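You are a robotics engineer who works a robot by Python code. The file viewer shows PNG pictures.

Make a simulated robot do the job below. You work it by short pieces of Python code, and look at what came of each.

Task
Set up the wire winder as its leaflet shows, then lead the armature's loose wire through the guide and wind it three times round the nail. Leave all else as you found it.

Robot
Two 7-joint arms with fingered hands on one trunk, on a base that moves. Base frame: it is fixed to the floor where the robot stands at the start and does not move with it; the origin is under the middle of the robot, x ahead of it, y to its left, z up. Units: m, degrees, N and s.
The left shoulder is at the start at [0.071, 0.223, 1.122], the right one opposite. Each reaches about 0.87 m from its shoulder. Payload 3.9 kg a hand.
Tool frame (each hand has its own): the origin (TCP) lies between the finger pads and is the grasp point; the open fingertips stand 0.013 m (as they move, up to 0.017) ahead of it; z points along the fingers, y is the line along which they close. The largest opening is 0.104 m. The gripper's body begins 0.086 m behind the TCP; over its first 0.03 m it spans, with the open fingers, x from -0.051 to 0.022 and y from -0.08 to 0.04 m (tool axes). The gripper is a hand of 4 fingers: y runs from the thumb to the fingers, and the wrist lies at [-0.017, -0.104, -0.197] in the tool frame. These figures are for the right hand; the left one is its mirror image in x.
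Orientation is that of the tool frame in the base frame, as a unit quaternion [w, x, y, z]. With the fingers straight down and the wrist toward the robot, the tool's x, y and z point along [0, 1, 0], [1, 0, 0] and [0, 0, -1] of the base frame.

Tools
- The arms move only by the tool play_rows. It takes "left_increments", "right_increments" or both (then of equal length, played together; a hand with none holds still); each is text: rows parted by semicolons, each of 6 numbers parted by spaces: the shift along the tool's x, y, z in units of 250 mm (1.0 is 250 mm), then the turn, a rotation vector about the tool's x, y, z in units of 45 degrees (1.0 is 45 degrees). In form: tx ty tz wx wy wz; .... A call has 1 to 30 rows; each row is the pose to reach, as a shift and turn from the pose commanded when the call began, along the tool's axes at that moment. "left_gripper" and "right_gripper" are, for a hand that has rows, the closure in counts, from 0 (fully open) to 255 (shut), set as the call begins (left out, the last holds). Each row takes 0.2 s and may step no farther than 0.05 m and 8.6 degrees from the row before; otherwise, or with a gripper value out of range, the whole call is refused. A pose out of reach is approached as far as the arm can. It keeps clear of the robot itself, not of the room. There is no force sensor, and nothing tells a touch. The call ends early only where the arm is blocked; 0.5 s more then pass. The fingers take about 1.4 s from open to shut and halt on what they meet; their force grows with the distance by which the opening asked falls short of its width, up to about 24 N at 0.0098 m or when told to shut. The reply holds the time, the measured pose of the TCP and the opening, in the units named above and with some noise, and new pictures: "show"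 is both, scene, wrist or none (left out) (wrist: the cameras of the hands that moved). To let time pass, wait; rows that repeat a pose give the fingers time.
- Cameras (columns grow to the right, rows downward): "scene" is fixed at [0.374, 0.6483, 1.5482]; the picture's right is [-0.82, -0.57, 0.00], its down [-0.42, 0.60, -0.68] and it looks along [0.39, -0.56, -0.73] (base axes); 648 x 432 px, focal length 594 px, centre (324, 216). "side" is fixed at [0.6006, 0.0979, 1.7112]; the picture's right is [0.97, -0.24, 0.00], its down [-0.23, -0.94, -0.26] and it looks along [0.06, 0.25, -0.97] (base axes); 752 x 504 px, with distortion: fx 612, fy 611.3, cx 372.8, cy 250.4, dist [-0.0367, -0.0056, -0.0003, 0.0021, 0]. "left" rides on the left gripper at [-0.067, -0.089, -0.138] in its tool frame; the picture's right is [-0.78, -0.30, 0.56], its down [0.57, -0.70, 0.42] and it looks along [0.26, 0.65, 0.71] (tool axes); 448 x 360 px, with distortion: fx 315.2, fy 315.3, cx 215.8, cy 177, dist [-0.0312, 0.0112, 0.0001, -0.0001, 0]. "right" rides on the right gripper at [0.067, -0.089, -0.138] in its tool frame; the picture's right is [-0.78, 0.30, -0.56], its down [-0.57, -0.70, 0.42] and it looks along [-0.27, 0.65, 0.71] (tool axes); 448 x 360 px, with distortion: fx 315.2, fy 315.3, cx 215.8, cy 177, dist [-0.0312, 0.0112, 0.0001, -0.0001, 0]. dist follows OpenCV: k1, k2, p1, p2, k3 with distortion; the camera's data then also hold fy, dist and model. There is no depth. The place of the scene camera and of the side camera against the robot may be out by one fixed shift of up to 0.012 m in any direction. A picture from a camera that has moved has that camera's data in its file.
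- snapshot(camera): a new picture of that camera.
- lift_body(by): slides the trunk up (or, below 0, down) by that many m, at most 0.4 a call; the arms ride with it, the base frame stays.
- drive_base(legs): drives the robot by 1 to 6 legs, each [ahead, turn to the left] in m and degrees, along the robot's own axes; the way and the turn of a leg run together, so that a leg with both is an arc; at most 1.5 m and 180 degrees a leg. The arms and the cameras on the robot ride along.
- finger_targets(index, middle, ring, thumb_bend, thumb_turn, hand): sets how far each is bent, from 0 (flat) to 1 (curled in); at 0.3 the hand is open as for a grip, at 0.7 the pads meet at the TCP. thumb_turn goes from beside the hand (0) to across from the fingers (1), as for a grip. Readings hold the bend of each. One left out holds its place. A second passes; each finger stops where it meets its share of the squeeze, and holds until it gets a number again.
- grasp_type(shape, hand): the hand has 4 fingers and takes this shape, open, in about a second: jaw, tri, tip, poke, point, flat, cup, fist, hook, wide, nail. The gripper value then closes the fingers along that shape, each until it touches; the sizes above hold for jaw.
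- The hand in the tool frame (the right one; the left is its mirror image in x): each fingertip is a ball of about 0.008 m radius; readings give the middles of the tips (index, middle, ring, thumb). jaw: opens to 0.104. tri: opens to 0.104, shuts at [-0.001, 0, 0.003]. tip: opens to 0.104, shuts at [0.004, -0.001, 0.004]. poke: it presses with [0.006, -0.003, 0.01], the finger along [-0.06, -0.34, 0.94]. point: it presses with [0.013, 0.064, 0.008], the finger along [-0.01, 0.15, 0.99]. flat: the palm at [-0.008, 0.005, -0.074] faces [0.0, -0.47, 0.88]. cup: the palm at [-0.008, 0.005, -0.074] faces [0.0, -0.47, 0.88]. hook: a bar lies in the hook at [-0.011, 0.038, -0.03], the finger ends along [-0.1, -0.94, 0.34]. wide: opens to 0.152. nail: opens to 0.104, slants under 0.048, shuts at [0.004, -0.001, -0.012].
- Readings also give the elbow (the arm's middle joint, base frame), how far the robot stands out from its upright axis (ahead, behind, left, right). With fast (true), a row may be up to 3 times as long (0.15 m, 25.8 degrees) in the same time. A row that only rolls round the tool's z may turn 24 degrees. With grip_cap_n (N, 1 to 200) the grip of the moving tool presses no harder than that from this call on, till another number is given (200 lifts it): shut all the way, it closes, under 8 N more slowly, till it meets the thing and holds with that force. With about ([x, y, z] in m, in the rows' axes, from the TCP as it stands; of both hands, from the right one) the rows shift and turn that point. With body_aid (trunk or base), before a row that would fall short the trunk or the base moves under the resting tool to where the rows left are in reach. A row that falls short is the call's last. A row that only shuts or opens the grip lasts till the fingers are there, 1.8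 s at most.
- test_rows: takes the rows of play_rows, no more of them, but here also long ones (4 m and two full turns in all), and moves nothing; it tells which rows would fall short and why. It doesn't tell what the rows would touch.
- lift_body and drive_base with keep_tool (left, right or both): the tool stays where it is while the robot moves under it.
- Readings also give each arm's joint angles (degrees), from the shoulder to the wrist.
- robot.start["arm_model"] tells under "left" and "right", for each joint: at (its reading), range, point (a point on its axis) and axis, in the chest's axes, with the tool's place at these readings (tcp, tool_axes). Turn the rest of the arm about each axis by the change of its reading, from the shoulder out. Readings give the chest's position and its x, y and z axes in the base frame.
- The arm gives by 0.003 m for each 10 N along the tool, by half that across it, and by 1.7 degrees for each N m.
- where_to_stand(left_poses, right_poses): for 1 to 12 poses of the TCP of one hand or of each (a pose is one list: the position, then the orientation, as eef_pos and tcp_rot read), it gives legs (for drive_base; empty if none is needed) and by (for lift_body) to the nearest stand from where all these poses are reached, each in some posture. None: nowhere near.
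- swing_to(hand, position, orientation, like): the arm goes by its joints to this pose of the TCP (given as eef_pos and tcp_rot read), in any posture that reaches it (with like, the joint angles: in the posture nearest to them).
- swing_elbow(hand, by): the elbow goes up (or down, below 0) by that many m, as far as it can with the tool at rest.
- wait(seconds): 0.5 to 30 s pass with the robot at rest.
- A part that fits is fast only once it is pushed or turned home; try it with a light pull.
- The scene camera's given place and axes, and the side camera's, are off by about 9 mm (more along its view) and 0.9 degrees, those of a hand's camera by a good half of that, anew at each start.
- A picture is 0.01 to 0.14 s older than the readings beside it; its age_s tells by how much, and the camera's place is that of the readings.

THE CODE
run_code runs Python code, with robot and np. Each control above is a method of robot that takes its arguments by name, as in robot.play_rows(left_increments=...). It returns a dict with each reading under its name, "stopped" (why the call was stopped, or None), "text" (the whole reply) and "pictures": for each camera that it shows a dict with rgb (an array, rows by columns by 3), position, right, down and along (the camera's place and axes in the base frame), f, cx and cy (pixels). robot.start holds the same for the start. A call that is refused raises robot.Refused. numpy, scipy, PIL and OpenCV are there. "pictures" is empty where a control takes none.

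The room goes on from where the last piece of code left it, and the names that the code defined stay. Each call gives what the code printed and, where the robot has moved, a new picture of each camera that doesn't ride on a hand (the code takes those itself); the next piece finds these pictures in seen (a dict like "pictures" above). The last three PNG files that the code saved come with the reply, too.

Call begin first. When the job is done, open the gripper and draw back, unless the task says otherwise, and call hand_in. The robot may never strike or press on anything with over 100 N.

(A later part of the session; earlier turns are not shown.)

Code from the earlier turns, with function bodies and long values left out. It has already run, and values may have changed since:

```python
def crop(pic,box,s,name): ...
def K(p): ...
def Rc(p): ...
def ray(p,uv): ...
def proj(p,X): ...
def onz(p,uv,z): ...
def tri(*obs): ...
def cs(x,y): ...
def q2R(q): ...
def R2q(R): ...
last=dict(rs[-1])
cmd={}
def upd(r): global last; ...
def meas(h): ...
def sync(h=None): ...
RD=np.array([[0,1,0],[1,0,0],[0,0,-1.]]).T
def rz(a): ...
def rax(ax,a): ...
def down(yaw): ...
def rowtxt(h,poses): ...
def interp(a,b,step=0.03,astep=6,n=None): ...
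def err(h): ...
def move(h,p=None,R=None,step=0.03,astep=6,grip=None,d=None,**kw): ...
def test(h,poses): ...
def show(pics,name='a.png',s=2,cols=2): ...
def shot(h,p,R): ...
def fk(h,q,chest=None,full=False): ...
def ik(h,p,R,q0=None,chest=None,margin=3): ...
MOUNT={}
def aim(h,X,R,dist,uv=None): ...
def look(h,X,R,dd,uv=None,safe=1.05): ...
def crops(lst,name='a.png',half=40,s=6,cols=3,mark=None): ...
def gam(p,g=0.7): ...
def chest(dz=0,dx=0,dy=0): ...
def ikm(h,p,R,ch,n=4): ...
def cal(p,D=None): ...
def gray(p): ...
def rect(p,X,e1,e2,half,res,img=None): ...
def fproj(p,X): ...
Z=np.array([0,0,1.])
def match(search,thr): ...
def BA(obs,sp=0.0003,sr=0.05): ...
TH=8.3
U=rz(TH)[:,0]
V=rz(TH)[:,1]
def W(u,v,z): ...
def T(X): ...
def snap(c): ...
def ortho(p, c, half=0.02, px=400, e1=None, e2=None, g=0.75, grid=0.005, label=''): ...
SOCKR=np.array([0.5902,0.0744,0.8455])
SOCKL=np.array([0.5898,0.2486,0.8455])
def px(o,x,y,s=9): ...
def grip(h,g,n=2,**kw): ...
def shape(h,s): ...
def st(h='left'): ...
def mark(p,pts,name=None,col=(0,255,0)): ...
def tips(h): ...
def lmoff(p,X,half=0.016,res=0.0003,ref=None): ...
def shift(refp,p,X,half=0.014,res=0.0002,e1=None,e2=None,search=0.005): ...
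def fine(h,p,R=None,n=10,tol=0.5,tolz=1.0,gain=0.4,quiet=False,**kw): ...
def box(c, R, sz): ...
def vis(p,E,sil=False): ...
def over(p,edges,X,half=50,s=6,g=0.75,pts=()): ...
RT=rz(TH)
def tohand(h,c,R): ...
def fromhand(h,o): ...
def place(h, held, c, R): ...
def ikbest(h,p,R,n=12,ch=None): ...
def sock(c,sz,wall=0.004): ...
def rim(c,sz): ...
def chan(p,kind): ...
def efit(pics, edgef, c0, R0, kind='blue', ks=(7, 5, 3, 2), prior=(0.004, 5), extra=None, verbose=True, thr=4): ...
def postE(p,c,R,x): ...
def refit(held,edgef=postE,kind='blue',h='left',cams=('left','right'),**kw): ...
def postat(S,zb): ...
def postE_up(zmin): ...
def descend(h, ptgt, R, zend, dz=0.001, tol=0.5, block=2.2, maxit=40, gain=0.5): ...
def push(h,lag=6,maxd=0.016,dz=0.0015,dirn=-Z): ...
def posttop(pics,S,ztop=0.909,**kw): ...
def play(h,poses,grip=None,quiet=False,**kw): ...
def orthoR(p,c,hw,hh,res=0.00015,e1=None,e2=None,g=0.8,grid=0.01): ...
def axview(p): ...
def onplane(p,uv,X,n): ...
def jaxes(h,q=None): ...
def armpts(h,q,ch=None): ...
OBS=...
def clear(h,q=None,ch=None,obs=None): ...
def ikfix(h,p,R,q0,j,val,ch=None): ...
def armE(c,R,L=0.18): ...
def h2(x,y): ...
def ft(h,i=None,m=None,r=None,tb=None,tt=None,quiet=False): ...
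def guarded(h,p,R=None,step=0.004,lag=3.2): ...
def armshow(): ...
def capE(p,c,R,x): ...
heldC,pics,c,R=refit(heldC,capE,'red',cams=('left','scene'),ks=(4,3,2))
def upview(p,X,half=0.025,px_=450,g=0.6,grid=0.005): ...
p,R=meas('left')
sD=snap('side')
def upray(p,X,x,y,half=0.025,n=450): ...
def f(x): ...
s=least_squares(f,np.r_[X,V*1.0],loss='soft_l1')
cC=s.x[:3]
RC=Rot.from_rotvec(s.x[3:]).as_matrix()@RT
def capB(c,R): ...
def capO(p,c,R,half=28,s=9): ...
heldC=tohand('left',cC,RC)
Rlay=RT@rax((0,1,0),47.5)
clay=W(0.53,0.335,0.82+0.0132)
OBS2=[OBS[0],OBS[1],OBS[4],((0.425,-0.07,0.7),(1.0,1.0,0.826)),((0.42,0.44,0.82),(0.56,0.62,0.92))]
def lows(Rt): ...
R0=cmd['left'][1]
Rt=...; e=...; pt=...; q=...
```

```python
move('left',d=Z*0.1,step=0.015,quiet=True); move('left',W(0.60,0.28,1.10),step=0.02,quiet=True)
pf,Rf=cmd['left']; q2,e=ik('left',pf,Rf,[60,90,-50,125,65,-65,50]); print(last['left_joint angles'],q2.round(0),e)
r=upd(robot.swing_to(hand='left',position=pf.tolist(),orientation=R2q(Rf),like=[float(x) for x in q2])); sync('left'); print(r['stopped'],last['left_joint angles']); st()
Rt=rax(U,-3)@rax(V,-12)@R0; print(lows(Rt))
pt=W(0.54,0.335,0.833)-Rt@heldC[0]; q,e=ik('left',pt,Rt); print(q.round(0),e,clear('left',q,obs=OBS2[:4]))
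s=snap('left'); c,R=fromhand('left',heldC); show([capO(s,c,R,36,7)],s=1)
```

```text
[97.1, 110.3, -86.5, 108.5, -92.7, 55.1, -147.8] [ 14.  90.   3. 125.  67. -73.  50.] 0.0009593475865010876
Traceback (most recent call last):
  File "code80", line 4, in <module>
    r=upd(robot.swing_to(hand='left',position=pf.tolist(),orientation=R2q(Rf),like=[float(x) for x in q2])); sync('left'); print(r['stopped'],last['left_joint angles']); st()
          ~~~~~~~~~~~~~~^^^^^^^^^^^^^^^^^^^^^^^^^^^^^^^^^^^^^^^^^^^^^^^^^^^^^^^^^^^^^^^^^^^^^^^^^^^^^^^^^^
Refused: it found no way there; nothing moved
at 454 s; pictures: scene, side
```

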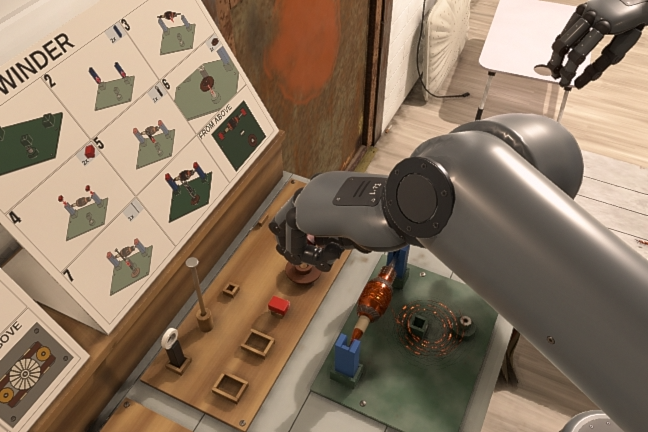

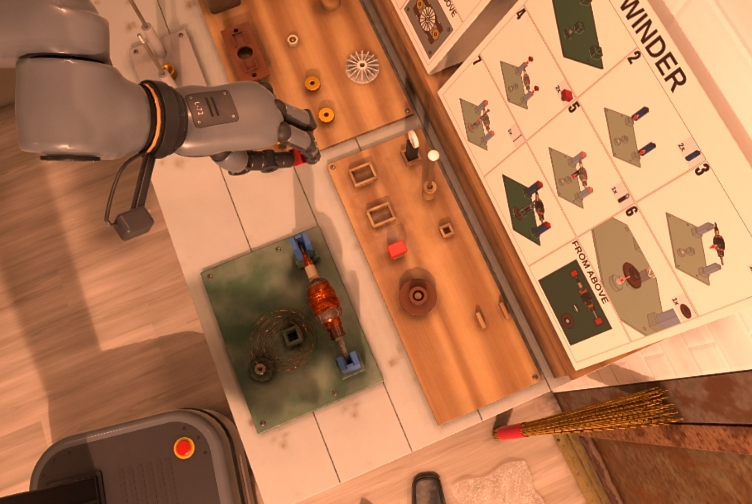

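```python
def flip(h,like=None):
    pf,Rf=cmd[h]; q=np.array(last[h+'_joint angles'])
    if like is None: like=q.copy(); like[4]+=180*(-np.sign(q[4])); like[5]*=-1; like[6]+=180*(-np.sign(q[6]))
    q2,e=ikfix(h,pf,Rf,like,2,like[2]); print(q,q2.round(0),e)
    r=upd(robot.swing_to(hand=h,position=pf.tolist(),orientation=R2q(Rf),like=[float(x) for x in q2])); sync(h); print(r['stopped'],last[h+'_joint angles'])
try: flip('left')
except robot.Refused as e:
    print(e); move('left',W(0.62,0.16,1.12),step=0.02); flip('left')
st()
Rt=rax(U,-3)@rax(V,-12)@R0; print(lows(Rt))
pt=W(0.54,0.335,0.833)-Rt@heldC[0]; q,e=ik('left',pt,Rt); print(q.round(0),e,clear('left',q,obs=OBS2[:4]))
s=snap('left'); c,R=fromhand('left',heldC); show([capO(s,c,R,36,7)],s=1)
```

```text
[  97.1  110.3  -86.5  108.5  -92.7   55.1 -147.8] [ 93. 112. -86. 129.  73. -56.  56.] 4.1090863528340575e-13
it found no way there; nothing moved
left uvz [0.6187 0.1608 1.1212] err mm [-1.3  0.8  1.2] deg [ 0.1 -0.4 -0.1] w 0.0139
[ 104.8   91.2  -86.2  105.7  -99.7   64.7 -130. ] [100.  93. -86. 126.  69. -66.  71.] 2.632694405639174e-13
Traceback (most recent call last):
  File "code81", line 9, in <module>
    print(e); move('left',W(0.62,0.16,1.12),step=0.02); flip('left')
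                                                        ~~~~^^^^^^^^
  File "code81", line 6, in flip
    r=upd(robot.swing_to(hand=h,position=pf.tolist(),orientation=R2q(Rf),like=[float(x) for x in q2])); sync(h); print(r['stopped'],last[h+'_joint angles'])
          ~~~~~~~~~~~~~~^^^^^^^^^^^^^^^^^^^^^^^^^^^^^^^^^^^^^^^^^^^^^^^^^^^^^^^^^^^^^^^^^^^^^^^^^^^^^
Refused: it found no way there; nothing moved
at 456 s; pictures: scene, side
```

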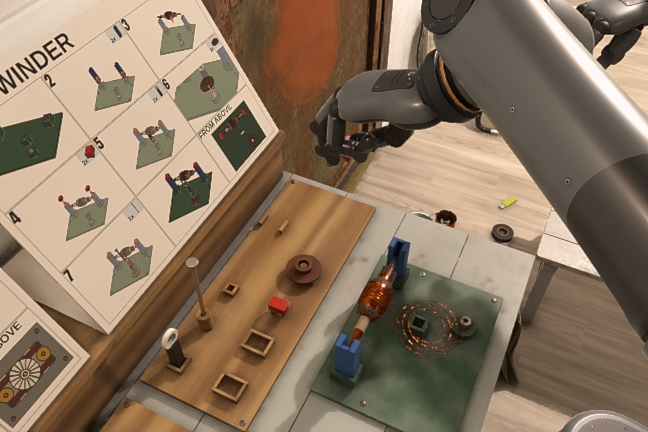

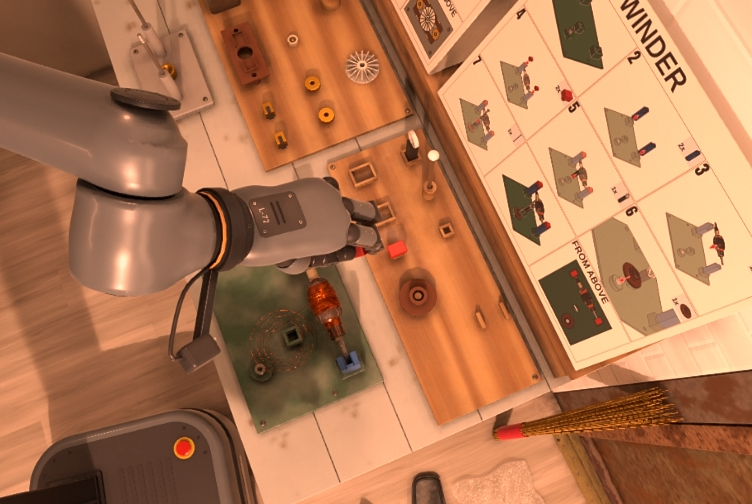

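```python
q=np.array(last['left_joint angles']); q[5]=18
p,R=fk('left',q); print(T(p),T(R.T))
move('left',p,R); print(last['left_joint angles'])
flip('left'); st()
```

```text
[0.6471 0.0341 1.2401] [[ 0.506   0.815  -0.2825]
 [ 0.7152 -0.2133  0.6656]
 [ 0.4821 -0.5388 -0.6908]]
left uvz [0.6458 0.0329 1.2403] err mm [-1.3 -1.2  0.2] deg [ 0.3 -0.5 -0. ] w 0.0134
[98.3, 91.2, -78.2, 106.2, -100.9, 20.0, -130.7]
[  98.3   91.2  -78.2  106.2 -100.9   20.  -130.7] [ 89.  92. -78. 122.  30. -23.  96.] 3.392027958744438e-13
Traceback (most recent call last):
  File "code82", line 5, in <module>
    flip('left'); st()
    ~~~~^^^^^^^^
  File "code81", line 6, in flip
    r=upd(robot.swing_to(hand=h,position=pf.tolist(),orientation=R2q(Rf),like=[float(x) for x in q2])); sync(h); print(r['stopped'],last[h+'_joint angles'])
          ~~~~~~~~~~~~~~^^^^^^^^^^^^^^^^^^^^^^^^^^^^^^^^^^^^^^^^^^^^^^^^^^^^^^^^^^^^^^^^^^^^^^^^^^^^^
Refused: it found no way there; nothing moved
at 458 s; pictures: scene, side
```

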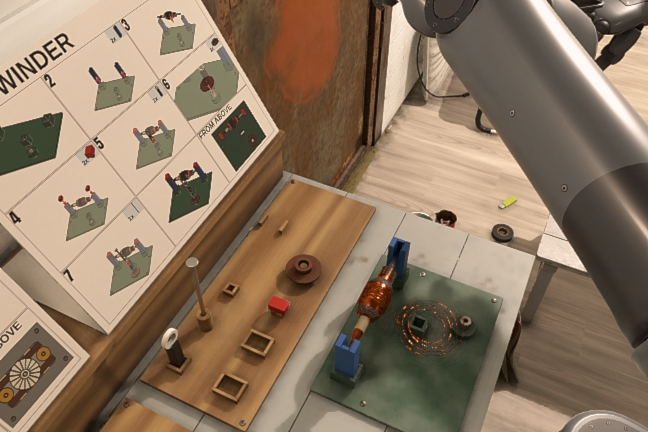

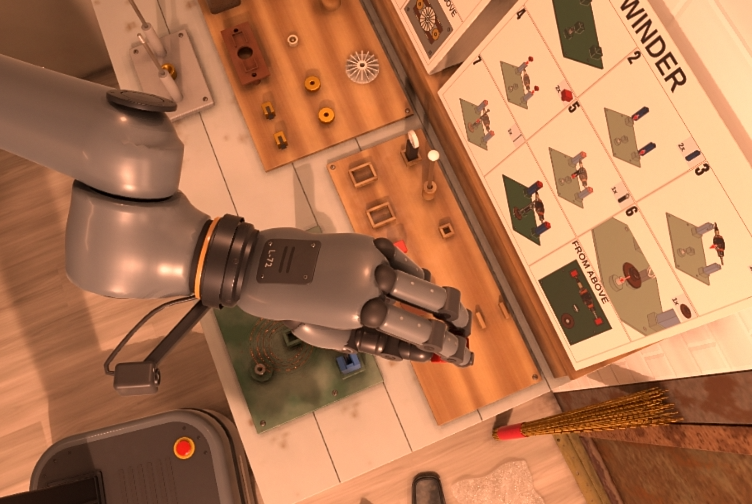

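```python
move('right',W(0.36,-0.32,1.05),quiet=True)
Rt=rax(U,-3)@rax(V,-12)@R0
pt=W(0.56,0.335,0.833)-Rt@heldC[0]
done=False
for dz in (0.25,0.18,0.32):
    for seed in ([90,110,-86,129,60,-50,60],[20,80,-10,125,50,-60,45]):
        q2,e=ik('left',pt+Z*dz,Rt,seed)
        try:
            r=upd(robot.swing_to(hand='left',position=(pt+Z*dz).tolist(),orientation=R2q(Rt),like=[float(x) for x in q2])); sync('left'); print('ok',r['stopped'],last['left_joint angles']); done=True; break
        except robot.Refused as ex: print(dz,q2.round(0),round(e,1),ex)
    if done: break
st()
```

```text
0.25 [ 133.  144. -131.  141.   56.  -51.   42.] 6.8 it found no way there; nothing moved
0.25 [-13.  56.  32. 139.  49. -76.  33.] 0.0 it found no way there; nothing moved
0.18 [  86.  134. -113.  141.   23.  -24.   81.] 0.0 it found no way there; nothing moved
0.18 [-23.  54.  25. 139.  40. -63.  34.] 0.0 it found no way there; nothing moved
0.32 [ 123.  139. -110.  141.   69.  -54.   44.] 0.0 it found no way there; nothing moved
0.32 [ -7.  66.  39. 136.  60. -82.  36.] 0.0 it found no way there; nothing moved
left uvz [0.6457 0.0333 1.2404] err [-1.42 -0.79  0.27] [ 0.43 -0.45 -0.01] w 0.0134 tips [[-10.3, 37.7, 5.8], [11.1, 30.2, 6.6], [-9.0, 14.5, -11.7]]
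at 461 s; pictures: scene, side
```

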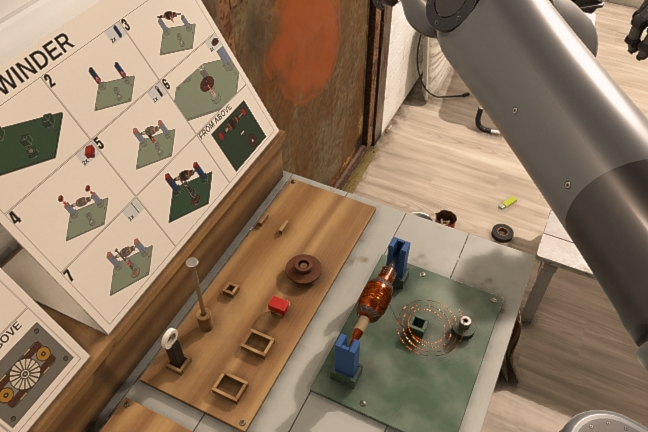

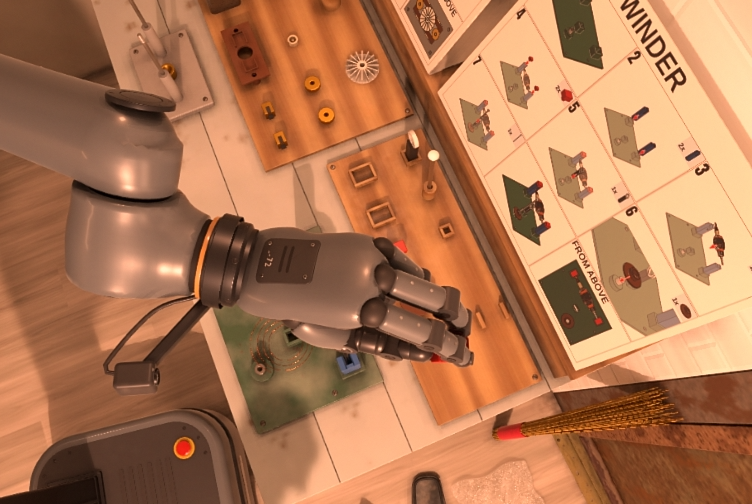

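```python
move('left',W(0.62,0.20,1.08),R0,step=0.02,quiet=True); qc=np.array(last['left_joint angles']); print(qc)
OBS3=OBS2[:4]
for (u,v) in [(0.50,0.25),(0.60,0.33),(0.645,0.30),(0.645,0.36)]:
    for yaw in (-40,-20,0,20):
        Rt=rz(yaw)@rax(U,-3)@rax(V,-12)@R0; pt=W(u,v,0.833)-Rt@heldC[0]
        q=qc.copy()
        for ps in interp(cmd['left'],(pt,Rt),n=4): q,e=ik('left',ps[0],ps[1],q)
        print(u,v,yaw,q.round(0),round(e,1),round(clear('left',q,obs=OBS3),3))
```

```text
[  96.5   96.9  -84.4  108.3 -102.1   58.8 -132. ]
0.5 0.25 -40 [ -18.  109.  -17.  114. -157.  -15. -114.] 0.0 0.076
0.5 0.25 -20 [ 109.  118. -144.  127. -161.    8. -108.] 16.1 0.099
0.5 0.25 0 [ -36.   64.   11.  133. -161.   40. -126.] 0.0 0.094
0.5 0.25 20 [  26.   95.  -51.  139. -161.   71.  -74.] 17.3 0.097
0.6 0.33 -40 [  90.   93. -132.   85. -152.  -33. -113.] 0.0 0.074
0.6 0.33 -20 [  58.  103.  -94.  100. -139.   -9. -122.] 0.0 0.074
0.6 0.33 0 [  -4.   97.  -22.  113. -161.   25.  -95.] 0.0 0.074
0.6 0.33 20 [   6.   90.  -27.  118. -161.   53.  -88.] 3.7 0.07
0.645 0.3 -40 [  87.   85. -127.   80. -151.  -31. -109.] 0.0 0.074
0.645 0.3 -20 [  83.   93. -121.   92. -119.  -11. -135.] 0.0 0.074
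0.645 0.3 0 [  38.   94.  -62.  109. -161.   28.  -91.] 0.0 0.055
0.645 0.3 20 [  46.   88.  -68.  112. -161.   55.  -79.] 0.5 0.028
0.645 0.36 -40 [  85.   84. -129.   70. -151.  -41. -109.] 0.0 0.074
0.645 0.36 -20 [  74.   96. -110.   88. -149.  -14. -107.] 0.0 0.074
0.645 0.36 0 [  36.   99.  -64.  103. -161.   18.  -90.] 0.0 0.072
0.645 0.36 20 [  44.   94.  -69.  109. -161.   45.  -78.] 0.0 0.028
at 463 s; pictures: scene, side
```

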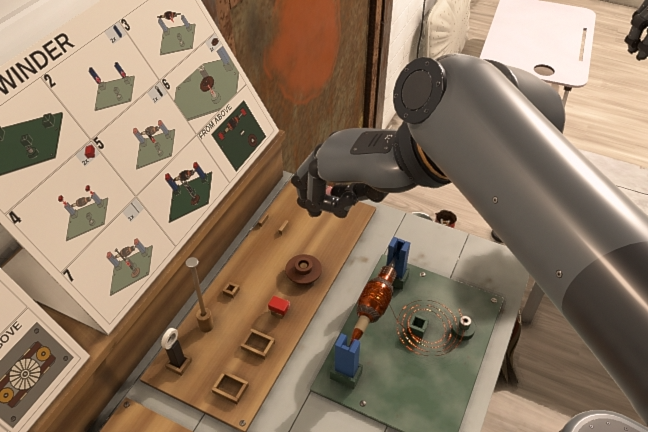

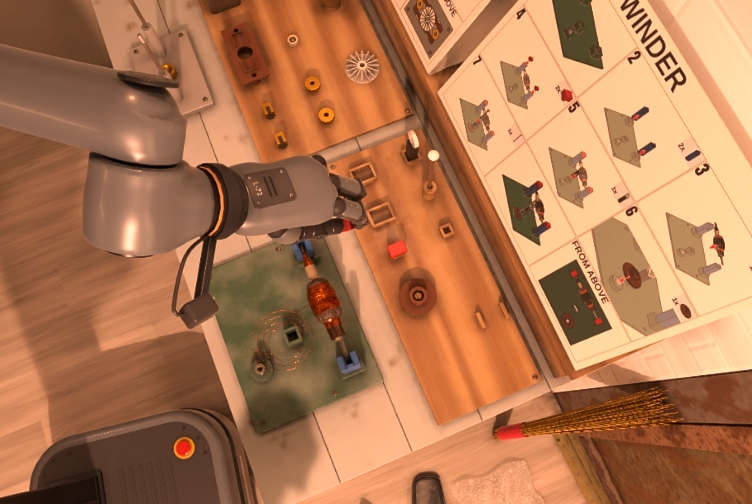

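```python
for (u,v) in [(0.52,-0.01),(0.55,-0.01)]:
    for yaw in (-20,0):
        Rt=rz(yaw)@rax(U,-3)@rax(V,-12)@R0; pt=W(u,v,0.833)-Rt@heldC[0]
        q=qc.copy()
        for ps in interp(cmd['left'],(pt,Rt),n=4): q,e=ik('left',ps[0],ps[1],q)
        print(u,v,yaw,q.round(0),round(e,1),round(clear('left',q,obs=OBS3),3))
        Rr=rz(yaw)@rax(V,24)@down(TH+90); q,e=ik('right',W(u,v,0.836),Rr,[60,30,-50,70,80,-50,0]); print('   right',q.round(0),round(e,1),round(clear('right',q,obs=OBS3),3),T(Rr[:,2]))
Rr=rax(V,-24)@down(TH+90); q,e=ik('right',W(0.59,0.0744,0.915),Rr,[60,30,-50,70,80,-50,0]); print('   right place',q.round(0),round(e,1),round(clear('right',q,obs=OBS3),3),T(Rr[:,2]))
print(T(onz(sD,(258,503),0.82)),T(onz(sD,(410,452),0.82)))
```

```text
0.52 -0.01 -20 [  32.   62.  -50.  126. -161.   57. -114.] 14.0 0.087
   right [ 55.  29. -53.  84.  95. -69. -19.] 0.0 0.104 [-0.3822  0.1391 -0.9135]
0.52 -0.01 0 [  81.   50.  -99.  124. -161.   85.  -61.] 0.0 0.085
   right [ 61.  19. -51.  67. 100. -84. -41.] 0.0 0.101 [-0.4067 -0.     -0.9135]
0.55 -0.01 -20 [  31.   59.  -47.  121. -161.   55. -118.] 9.4 0.082
   right [ 58.  24. -51.  73.  95. -71. -24.] 0.0 0.104 [-0.3822  0.1391 -0.9135]
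0.55 -0.01 0 [  79.   51.  -96.  120. -161.   80.  -65.] 0.0 0.077
   right [ 66.  13. -50.  51. 100. -86. -48.] 0.0 0.101 [-0.4067 -0.     -0.9135]
   right place [ 68.  26. -66.  94.  66. -51. -27.] 0.0 0.126 [ 0.4067  0.     -0.9135]
[ 0.4037 -0.0487  0.82  ] [ 0.6212 -0.0662  0.82  ]
at 463 s; pictures: none, as the robot has not moved
```

```python
Rt=rax(U,-3)@rax(V,-9)@R0; lw=lows(Rt); print(lw)
pt=W(0.545,-0.012,0.833)-Rt@heldC[0]; pt[2]=0.82-lw[0][0]/1000
move('left',np.r_[pt[:2],1.0],Rt,step=0.02); print(last['left_joint angles'])
test('left',interp(cmd['left'],(pt,Rt),0.04))
r=move('left',pt+Z*0.03,Rt,step=0.015); print(last['left_joint angles'],clear('left',obs=OBS3))
s=snap('left'); c,R=fromhand('left',heldC); show([capO(s,c,R,72,5)],s=1)
```

```text
([np.float64(-8.5), np.float64(-3.4)], [np.float64(-6.5), np.float64(-4.0)], [np.float64(-3.2), np.float64(-7.2), np.float64(39.4), np.float64(6.8)])
left uvz [ 0.5201 -0.0048  1.0001] err mm [0.6 0.4 0.1] deg [ 0.2 -0.   0.2] w 0.0133
[99.3, 65.1, -85.8, 126.8, -130.1, 79.7, -79.2]
every row is in reach
left fingertips at the last pose, as now bent (base frame): [[0.555, 0.066, 0.834], [0.544, 0.085, 0.83], [0.488, 0.099, 0.876], [0.527, 0.063, 0.845]]
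left uvz [ 0.5205 -0.0056  0.8576] err mm [ 1.1 -0.4 -0.9] deg [ 0.2 -0.   0.2] w 0.0134
[86.7, 53.5, -96.6, 122.0, -151.1, 78.3, -66.3] 0.11685242771858928
at 469 s; pictures: scene, side, a.png
```

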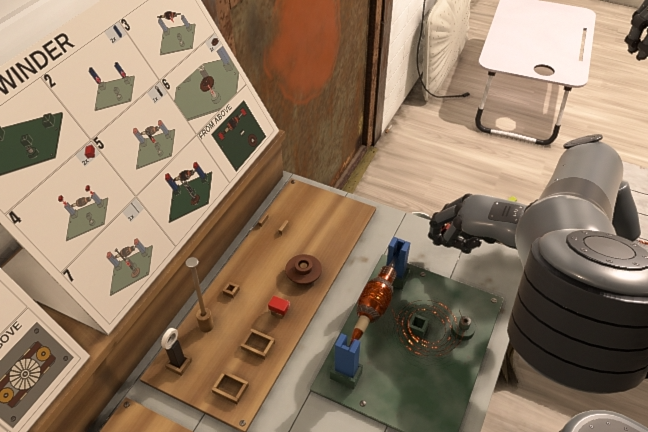

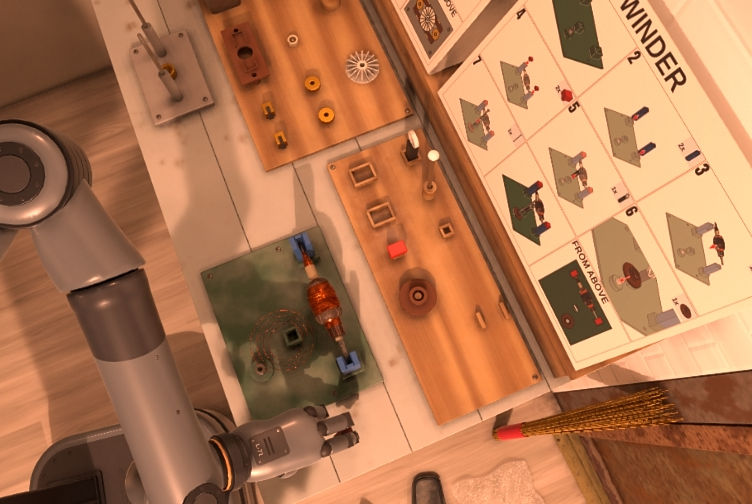

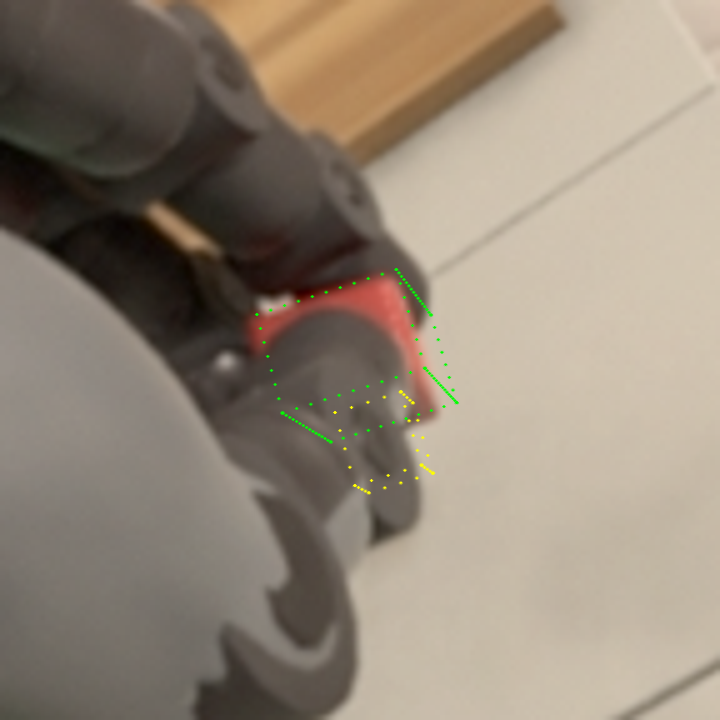

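```python
guarded('left',pt+Z*0.004,Rt); push('left',lag=1.8,maxd=0.0075,dz=0.0012); st()
ft('left',0.33,0.33)
move('left',d=Z*0.02-U*0.004,step=0.004,quiet=True); move('left',d=Z*0.06-U*0.02+V*0.03,quiet=True)
s=snap('left'); sD=snap('side'); sS=snap('scene'); X=W(0.545,-0.012,0.83)
show([upview(p,X,0.04,400,0.8,0.01) for p in (s,sD,sS)],s=1,cols=3)
```

```text
moved|lag 0.0|0.6 0.2|1.6 0.5|2.5
left uvz [ 0.5196 -0.0058  0.8314] err [ 0.14 -0.58  2.5 ] [-0.13 -0.58  0.22] w 0.0134 tips [[-10.3, 37.7, 5.8], [11.1, 30.2, 6.6], [-9.0, 14.5, -11.7]]
[0.36, 0.33, 0.95, 0.87, 1.0] [[-11.7, 48.2, 6.5], [10.5, 55.1, 7.5], [-9.4, 15.9, -11.8]]
view dir [ 0.6878  0.0978 -0.7193] view dir [-0.0638 -0.016  -0.9978] view dir [ 0.1009 -0.6467 -0.7561]
at 478 s; pictures: scene, side, a.png
```

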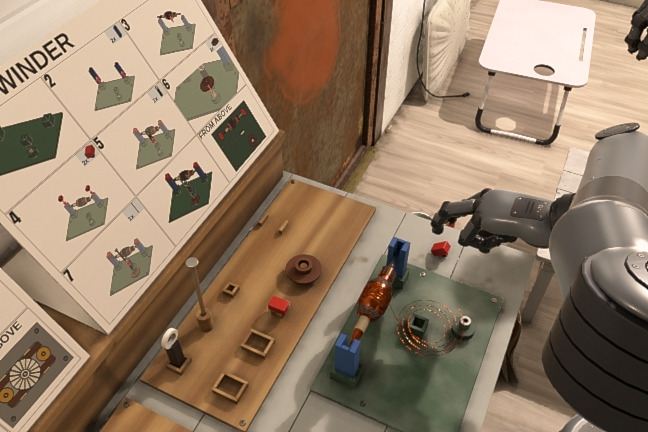

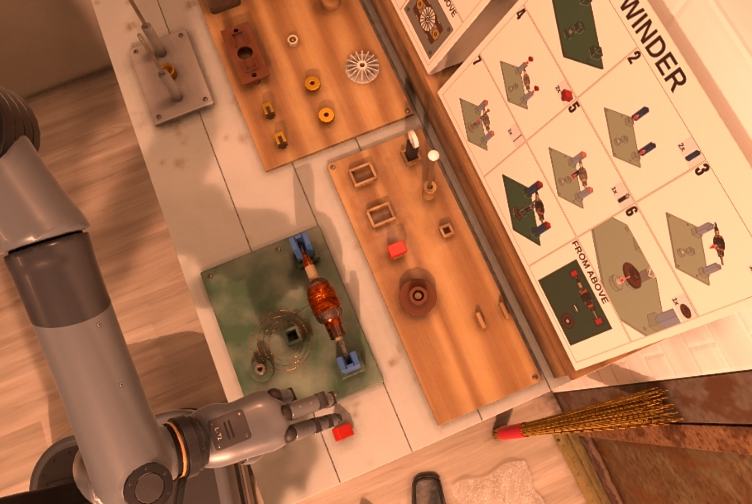

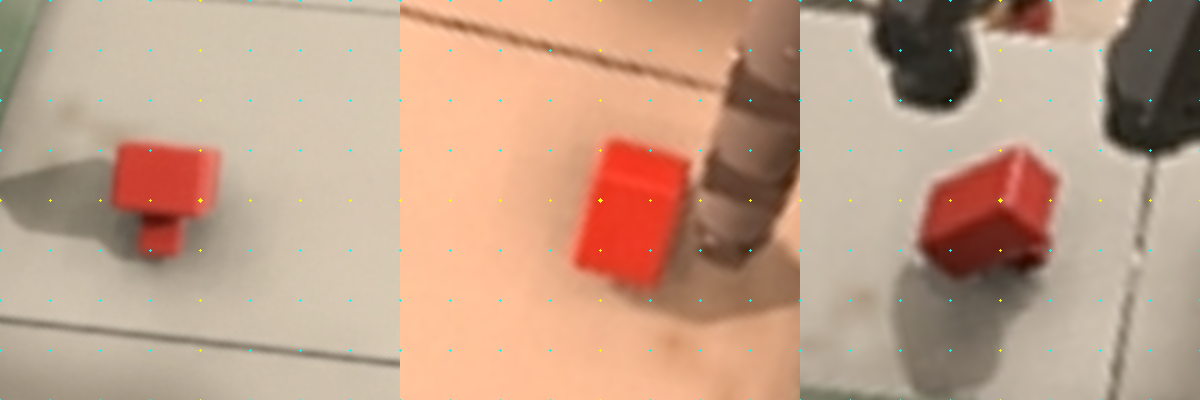

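```python
def capE2(p,c,R,x):
    b,t=capB(c,R); return vis(p,b,True)
move('left',d=Z*0.02+V*0.05,quiet=True); s2=snap('left')
c0=W(0.547,-0.004,0.833); R0c=RT@rax((0,1,0),46)
cT,RTc,_=efit([s,s2,sD,sS],capE2,c0,R0c,'red',ks=(7,5,3,2,2),prior=(0.004,8)); print(T(cT)); print(T(RTc.T))
show([capO(s,cT,RTc,30,7),capO(s2,cT,RTc,30,7),capO(sD,cT,RTc,15,14),capO(sS,cT,RTc,15,14)],s=1,cols=4)
move('left',W(0.60,0.14,1.10),rz(TH)@rax((0,1,0),-10)@RD,quiet=True)
shape('left','tri'); grip('left',160)
flip('left')
```

```text
fit n 134 med px 0.23 out 0.01 d [-0.8 -1.8  1.4] tilt uvz [-0.3 42.4 -1.1] extra []
[ 0.5462 -0.0058  0.8344]
[[ 0.7383 -0.0195 -0.6742]
 [ 0.0162  0.9998 -0.0112]
 [ 0.6743 -0.0027  0.7385]]
[ 107.5   91.3  -90.1  112.9 -105.1   63.6 -120.9] [101.  93. -90. 133.  62. -66.  79.] 1.689204788380764e-13
None [95.0, 93.1, -83.9, 132.7, 61.3, -67.2, 78.4]
at 489 s; pictures: scene, side, a.png
```

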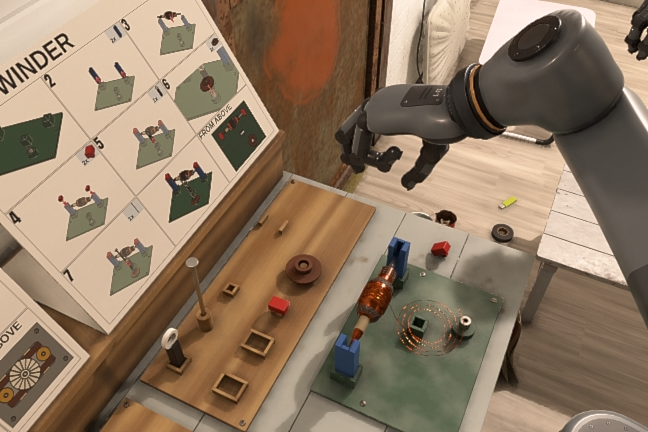

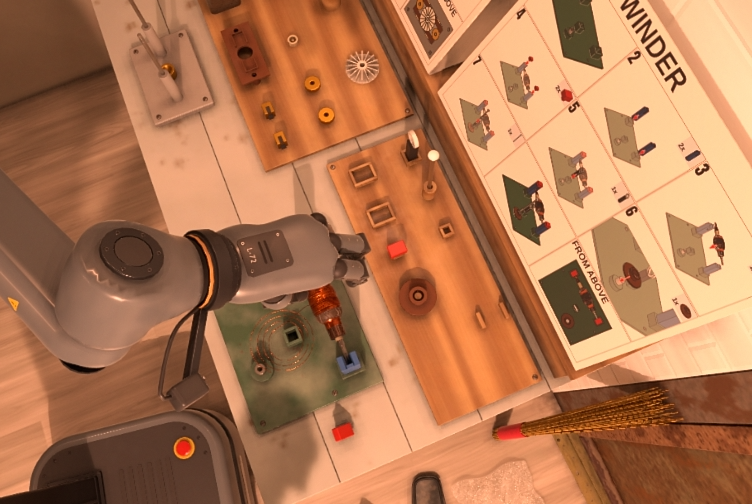

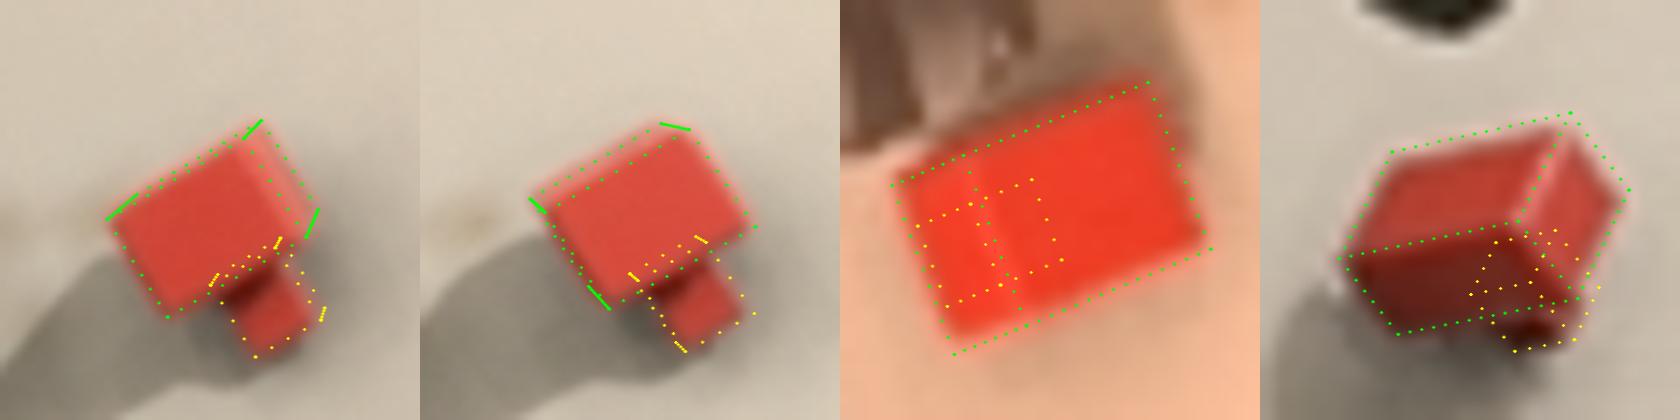

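```python
move('left',W(0.55,0.30,1.03),down(TH-40),quiet=True)
shape('right','tri'); print(grip('right',185))
cT=W(0.5462,-0.0058,0.8337); RTc=rz(-1)@RT@rax((0,1,0),44)
Rr=rz(-1)@rax(V,23)@down(TH+90)
pg=cT-RTc[:,0]*0.001-Rr@np.array([-0.0015,-0.001,0.0035])
move('right',W(0.50,-0.12,1.02),rz(TH+60)@RD,quiet=True)
move('right',pg-Rr[:,2]*0.10,Rr); print(last['right_joint angles'],clear('right',obs=OBS3))
fine('right',pg-Rr[:,2]*0.025,Rr,step=0.012,tol=0.7,n=5); print(last['right_joint angles'],clear('right',obs=OBS3))
s=snap('right'); show([over(s,[vis(s,b) for b in capB(cT,RTc)],cT,half=70,s=5,pts=tips('right'))],s=1)
```

```text
(0.0283, array([[ 0.0082,  0.0223,  0.0041],
       [-0.0109,  0.0218,  0.0045],
       [-0.0303, -0.0079, -0.0556],
       [ 0.0004, -0.0215,  0.0012]]))
right uvz [ 0.5848 -0.0056  0.932 ] err mm [ 0.3 -0.1  1.7] deg [ 0.2 -0.1  0. ] w 0.0295
[79.4, 11.5, -49.0, 41.8, 106.2, -91.4, -46.4] 0.17831824646763839
right uvz [ 0.5557 -0.0061  0.8616] off [ 0.5 -1.1  0.4] [ 0.06 -0.11 -0.06] w 0.0295 it 4
[69.3, 16.3, -53.8, 56.0, 105.1, -84.1, -44.2] 0.12762736928494214
at 502 s; pictures: scene, side, a.png
```

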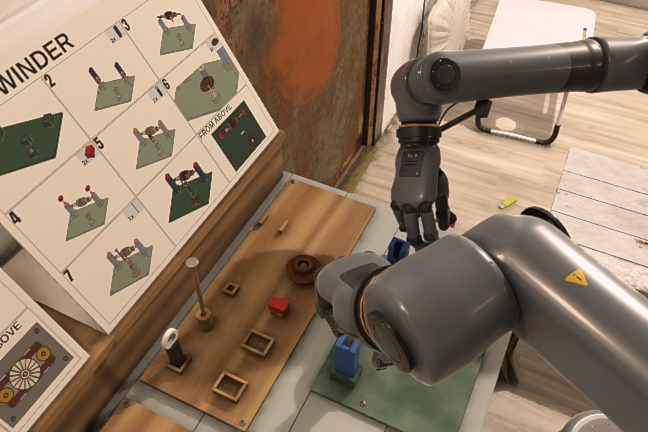

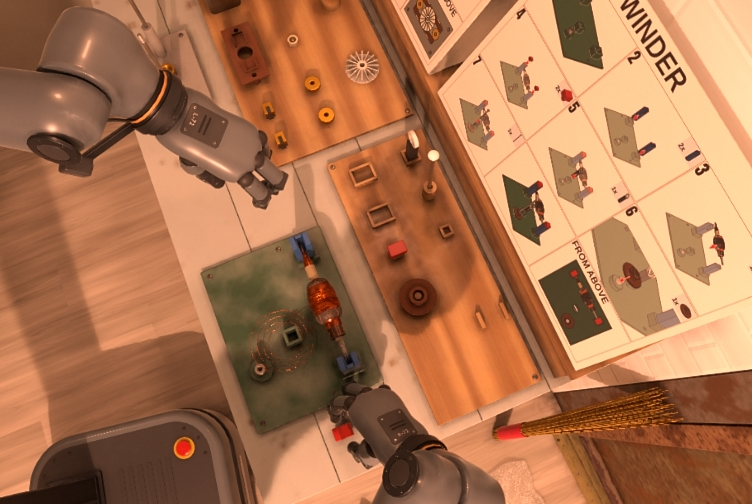

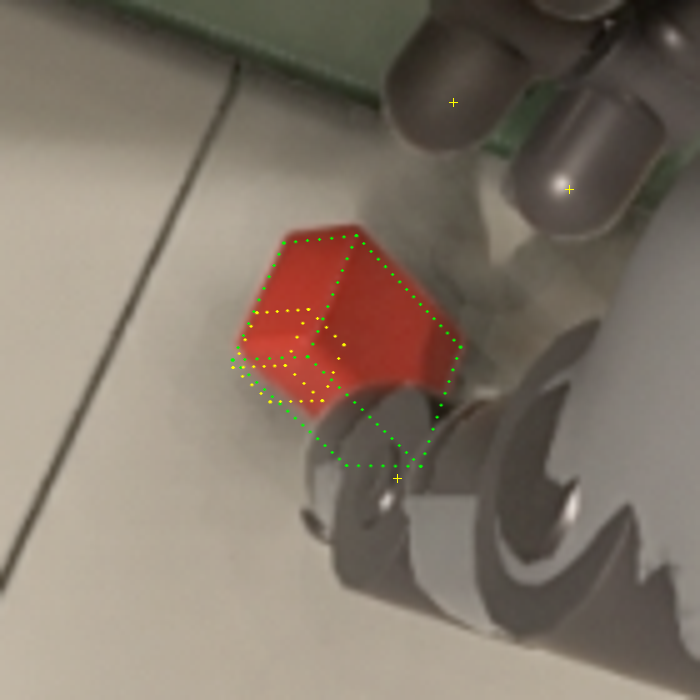

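```python
cT=cT+V*0.0007; pg=pg+V*0.0007
guarded('right',pg,Rr); fine('right',pg,Rr,tol=0.6,n=6)
grip('right',255,grip_cap_n=5); st('right')
grip('right',255,grip_cap_n=12); st('right')
heldC=tohand('right',cT,RTc); s1=snap('right')
move('right',d=Z*0.03,step=0.006); st('right')
s=snap('right'); c,R=fromhand('right',heldC)
show([capO(s1,cT,RTc,45,6),capO(s,c,R,45,6)],s=1)
```

```text
guard stop, lag 3.2 left 0.0
right uvz [ 0.5452 -0.0045  0.8384] off [-0.3 -0.5  0.2] [ 0.06 -0.11 -0.06] w 0.0295 it 5
right uvz [ 0.5454 -0.0044  0.8384] err [ 1.48 -0.84  0.99] [ 0.21 -0.26 -0.2 ] w 0.0144 tips [[8.0, 14.0, 3.8], [-10.9, 13.3, 3.8], [0.2, -17.6, 3.1]]
right uvz [ 0.5455 -0.0043  0.8387] err [ 1.6  -0.76  1.29] [ 0.22 -0.14 -0.2 ] w 0.0123 tips [[8.0, 14.0, 3.8], [-11.9, 12.3, 3.4], [0.3, -16.5, 2.7]]
right uvz [ 0.5456 -0.0032  0.8688] err mm [1.7 0.3 1.4] deg [ 0.2 -0.3 -0.3] w 0.0123
right uvz [ 0.5456 -0.0032  0.8688] err [1.66 0.35 1.39] [ 0.19 -0.25 -0.31] w 0.0123 tips [[8.0, 14.0, 3.8], [-11.9, 12.3, 3.4], [0.3, -16.5, 2.7]]
at 513 s; pictures: scene, side, a.png
```

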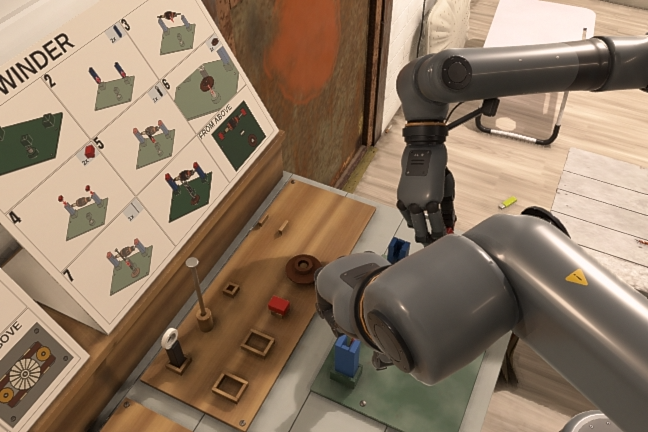

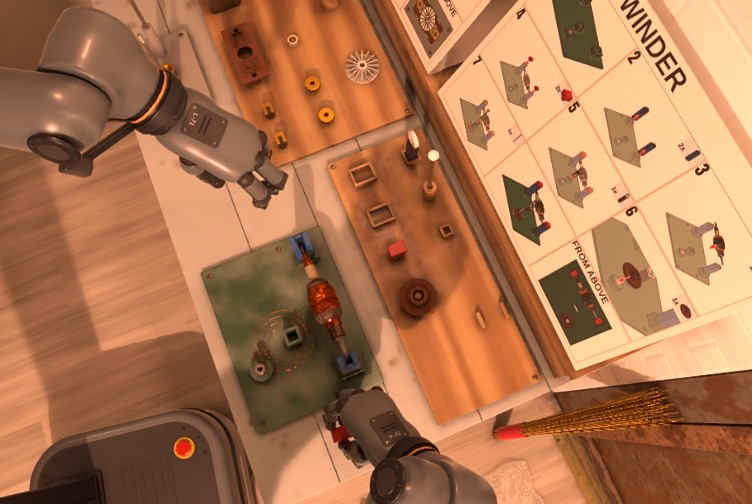

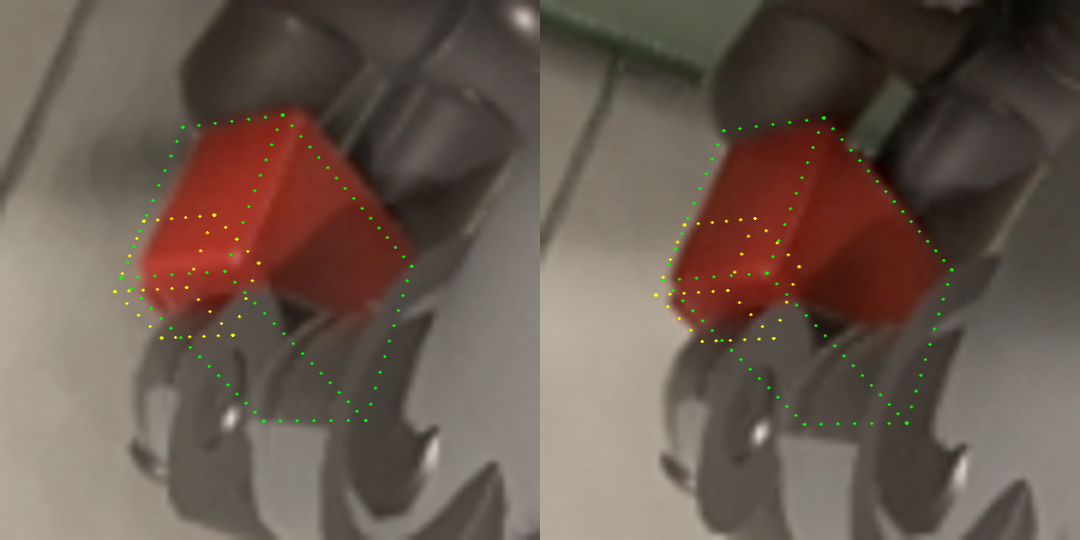

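```python
PT=0.9075
move('right',d=Z*0.09,quiet=True)
pt,Rt=place('right',heldC,W(0.5903,0.0744,PT+0.015+0.012),RT)
move('right',pt+Z*0.02,Rt,quiet=True); fine('right',pt,Rt,step=0.008,tol=1,n=3); print(last['right_joint angles'])
Rl=rz(TH-60)@rax((0,1,0),-35)@RD
pl=aim('left',W(0.59,0.0744,0.92),Rl,0.27,(315,170)); print(T(pl),T(pl+Rl@MOUNT['left'][0])); q,e=ik('left',pl,Rl); print(q.round(0),e,clear('left',q))
if e<1: move('left',pl+Z*0.03,Rl,quiet=True); move('left',pl,Rl)
pics=[snap('right'),snap('left')]; c,R=fromhand('right',heldC)
show([capO(p,c,R,45,7) for p in pics],s=1)
```

```text
right uvz [0.5865 0.0755 0.9373] off [ 0.2  0.3 -0.3] [-0.07 -0.02 -0.25] w 0.0116 it 2
[70.1, 26.0, -62.6, 93.8, 70.7, -55.7, -27.3]
[0.5966 0.1915 0.9598] [0.4637 0.2904 1.0215]
[ 18.  93. -25. 107. 161. -32. -77.] 0.001584645653665505 0.11494437266952717
left uvz [0.5964 0.1917 0.9606] err mm [-0.1  0.3  0.8] deg [0.1 0.3 0.3] w 0.0379
at 523 s; pictures: scene, side, a.png
```

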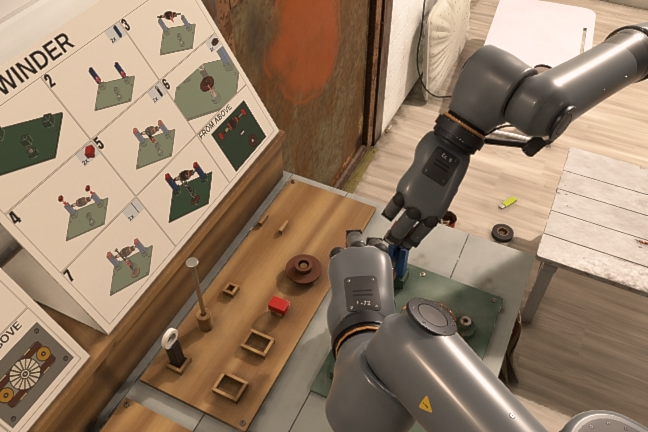

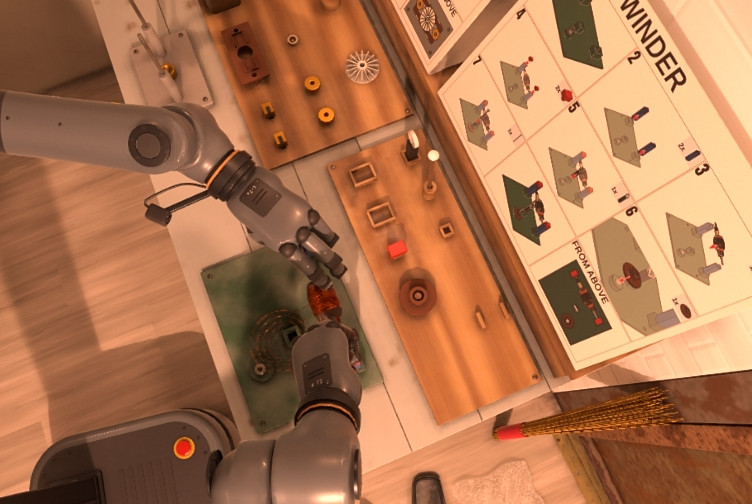

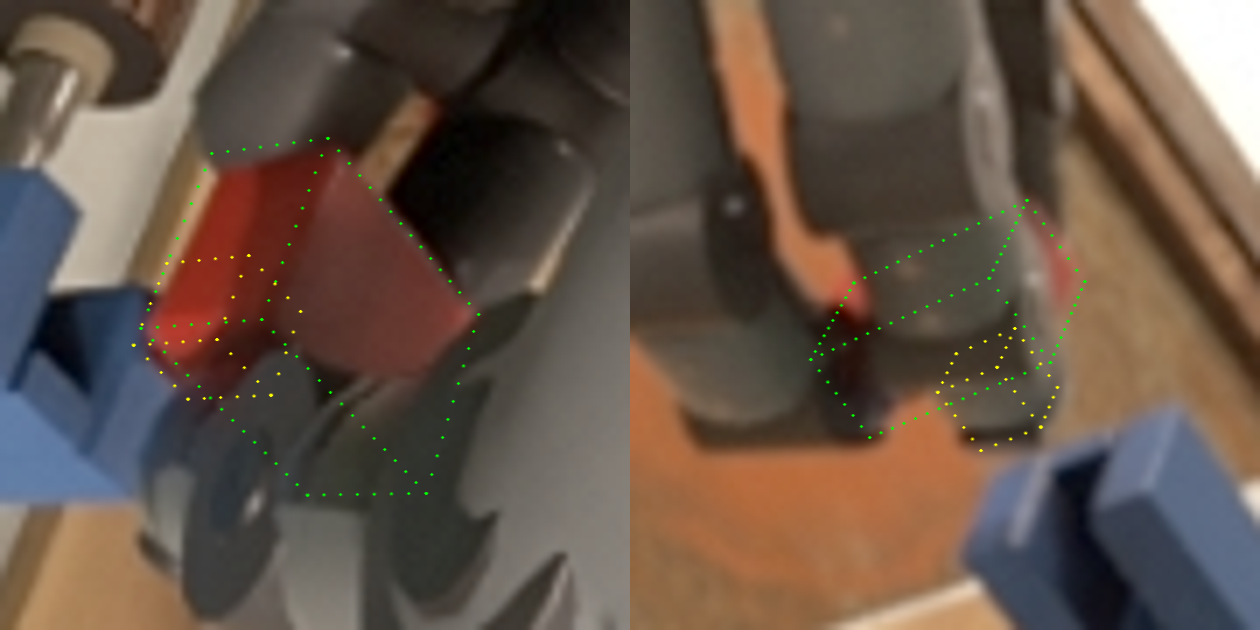

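```python
for yaw,pit in [(-15,-40),(-20,-30)]:
    Rl=rz(TH+yaw)@rax((0,1,0),pit)@RD
    pl=aim('left',W(0.59,0.0744,0.92),Rl,0.25,(315,170)); print(T(pl),T(pl+Rl@MOUNT['left'][0])); q,e=ik('left',pl,Rl); print(q.round(0),e,clear('left',q))
    t=robot.test_rows(left_increments=rowtxt('left',interp(cmd['left'],(pl,Rl)))); print(t['text'][:200])
    if t['text'].startswith('every row'): move('left',pl,Rl); break
print(last['left_joint angles'],clear('left'))
pics=[snap('right'),snap('left')]; c,R=fromhand('right',heldC)
show([capO(p,c,R,45,7) for p in pics],s=1)
```

```text
[0.5274 0.1578 0.9452] [0.3588 0.135  0.9934]
[-16.  91.  -5. 141. 161.  36. -77.] 25.571047538418192 0.09211887610064978
every row is in reach
left fingertips at the last pose, as now bent (base frame): [[0.521, 0.221, 0.96], [0.523, 0.24, 0.96], [0.463, 0.267, 0.983], [0.479, 0.234, 0.925]]
left uvz [0.528  0.1581 0.9447] err mm [ 0.6  0.4 -0.5] deg [-0.1  0.3 -0. ] w 0.0379
[-22.2, 20.8, -11.3, 142.2, -2.5, -40.3, 18.7] 0.11966988683135893
at 526 s; pictures: scene, side, a.png
```

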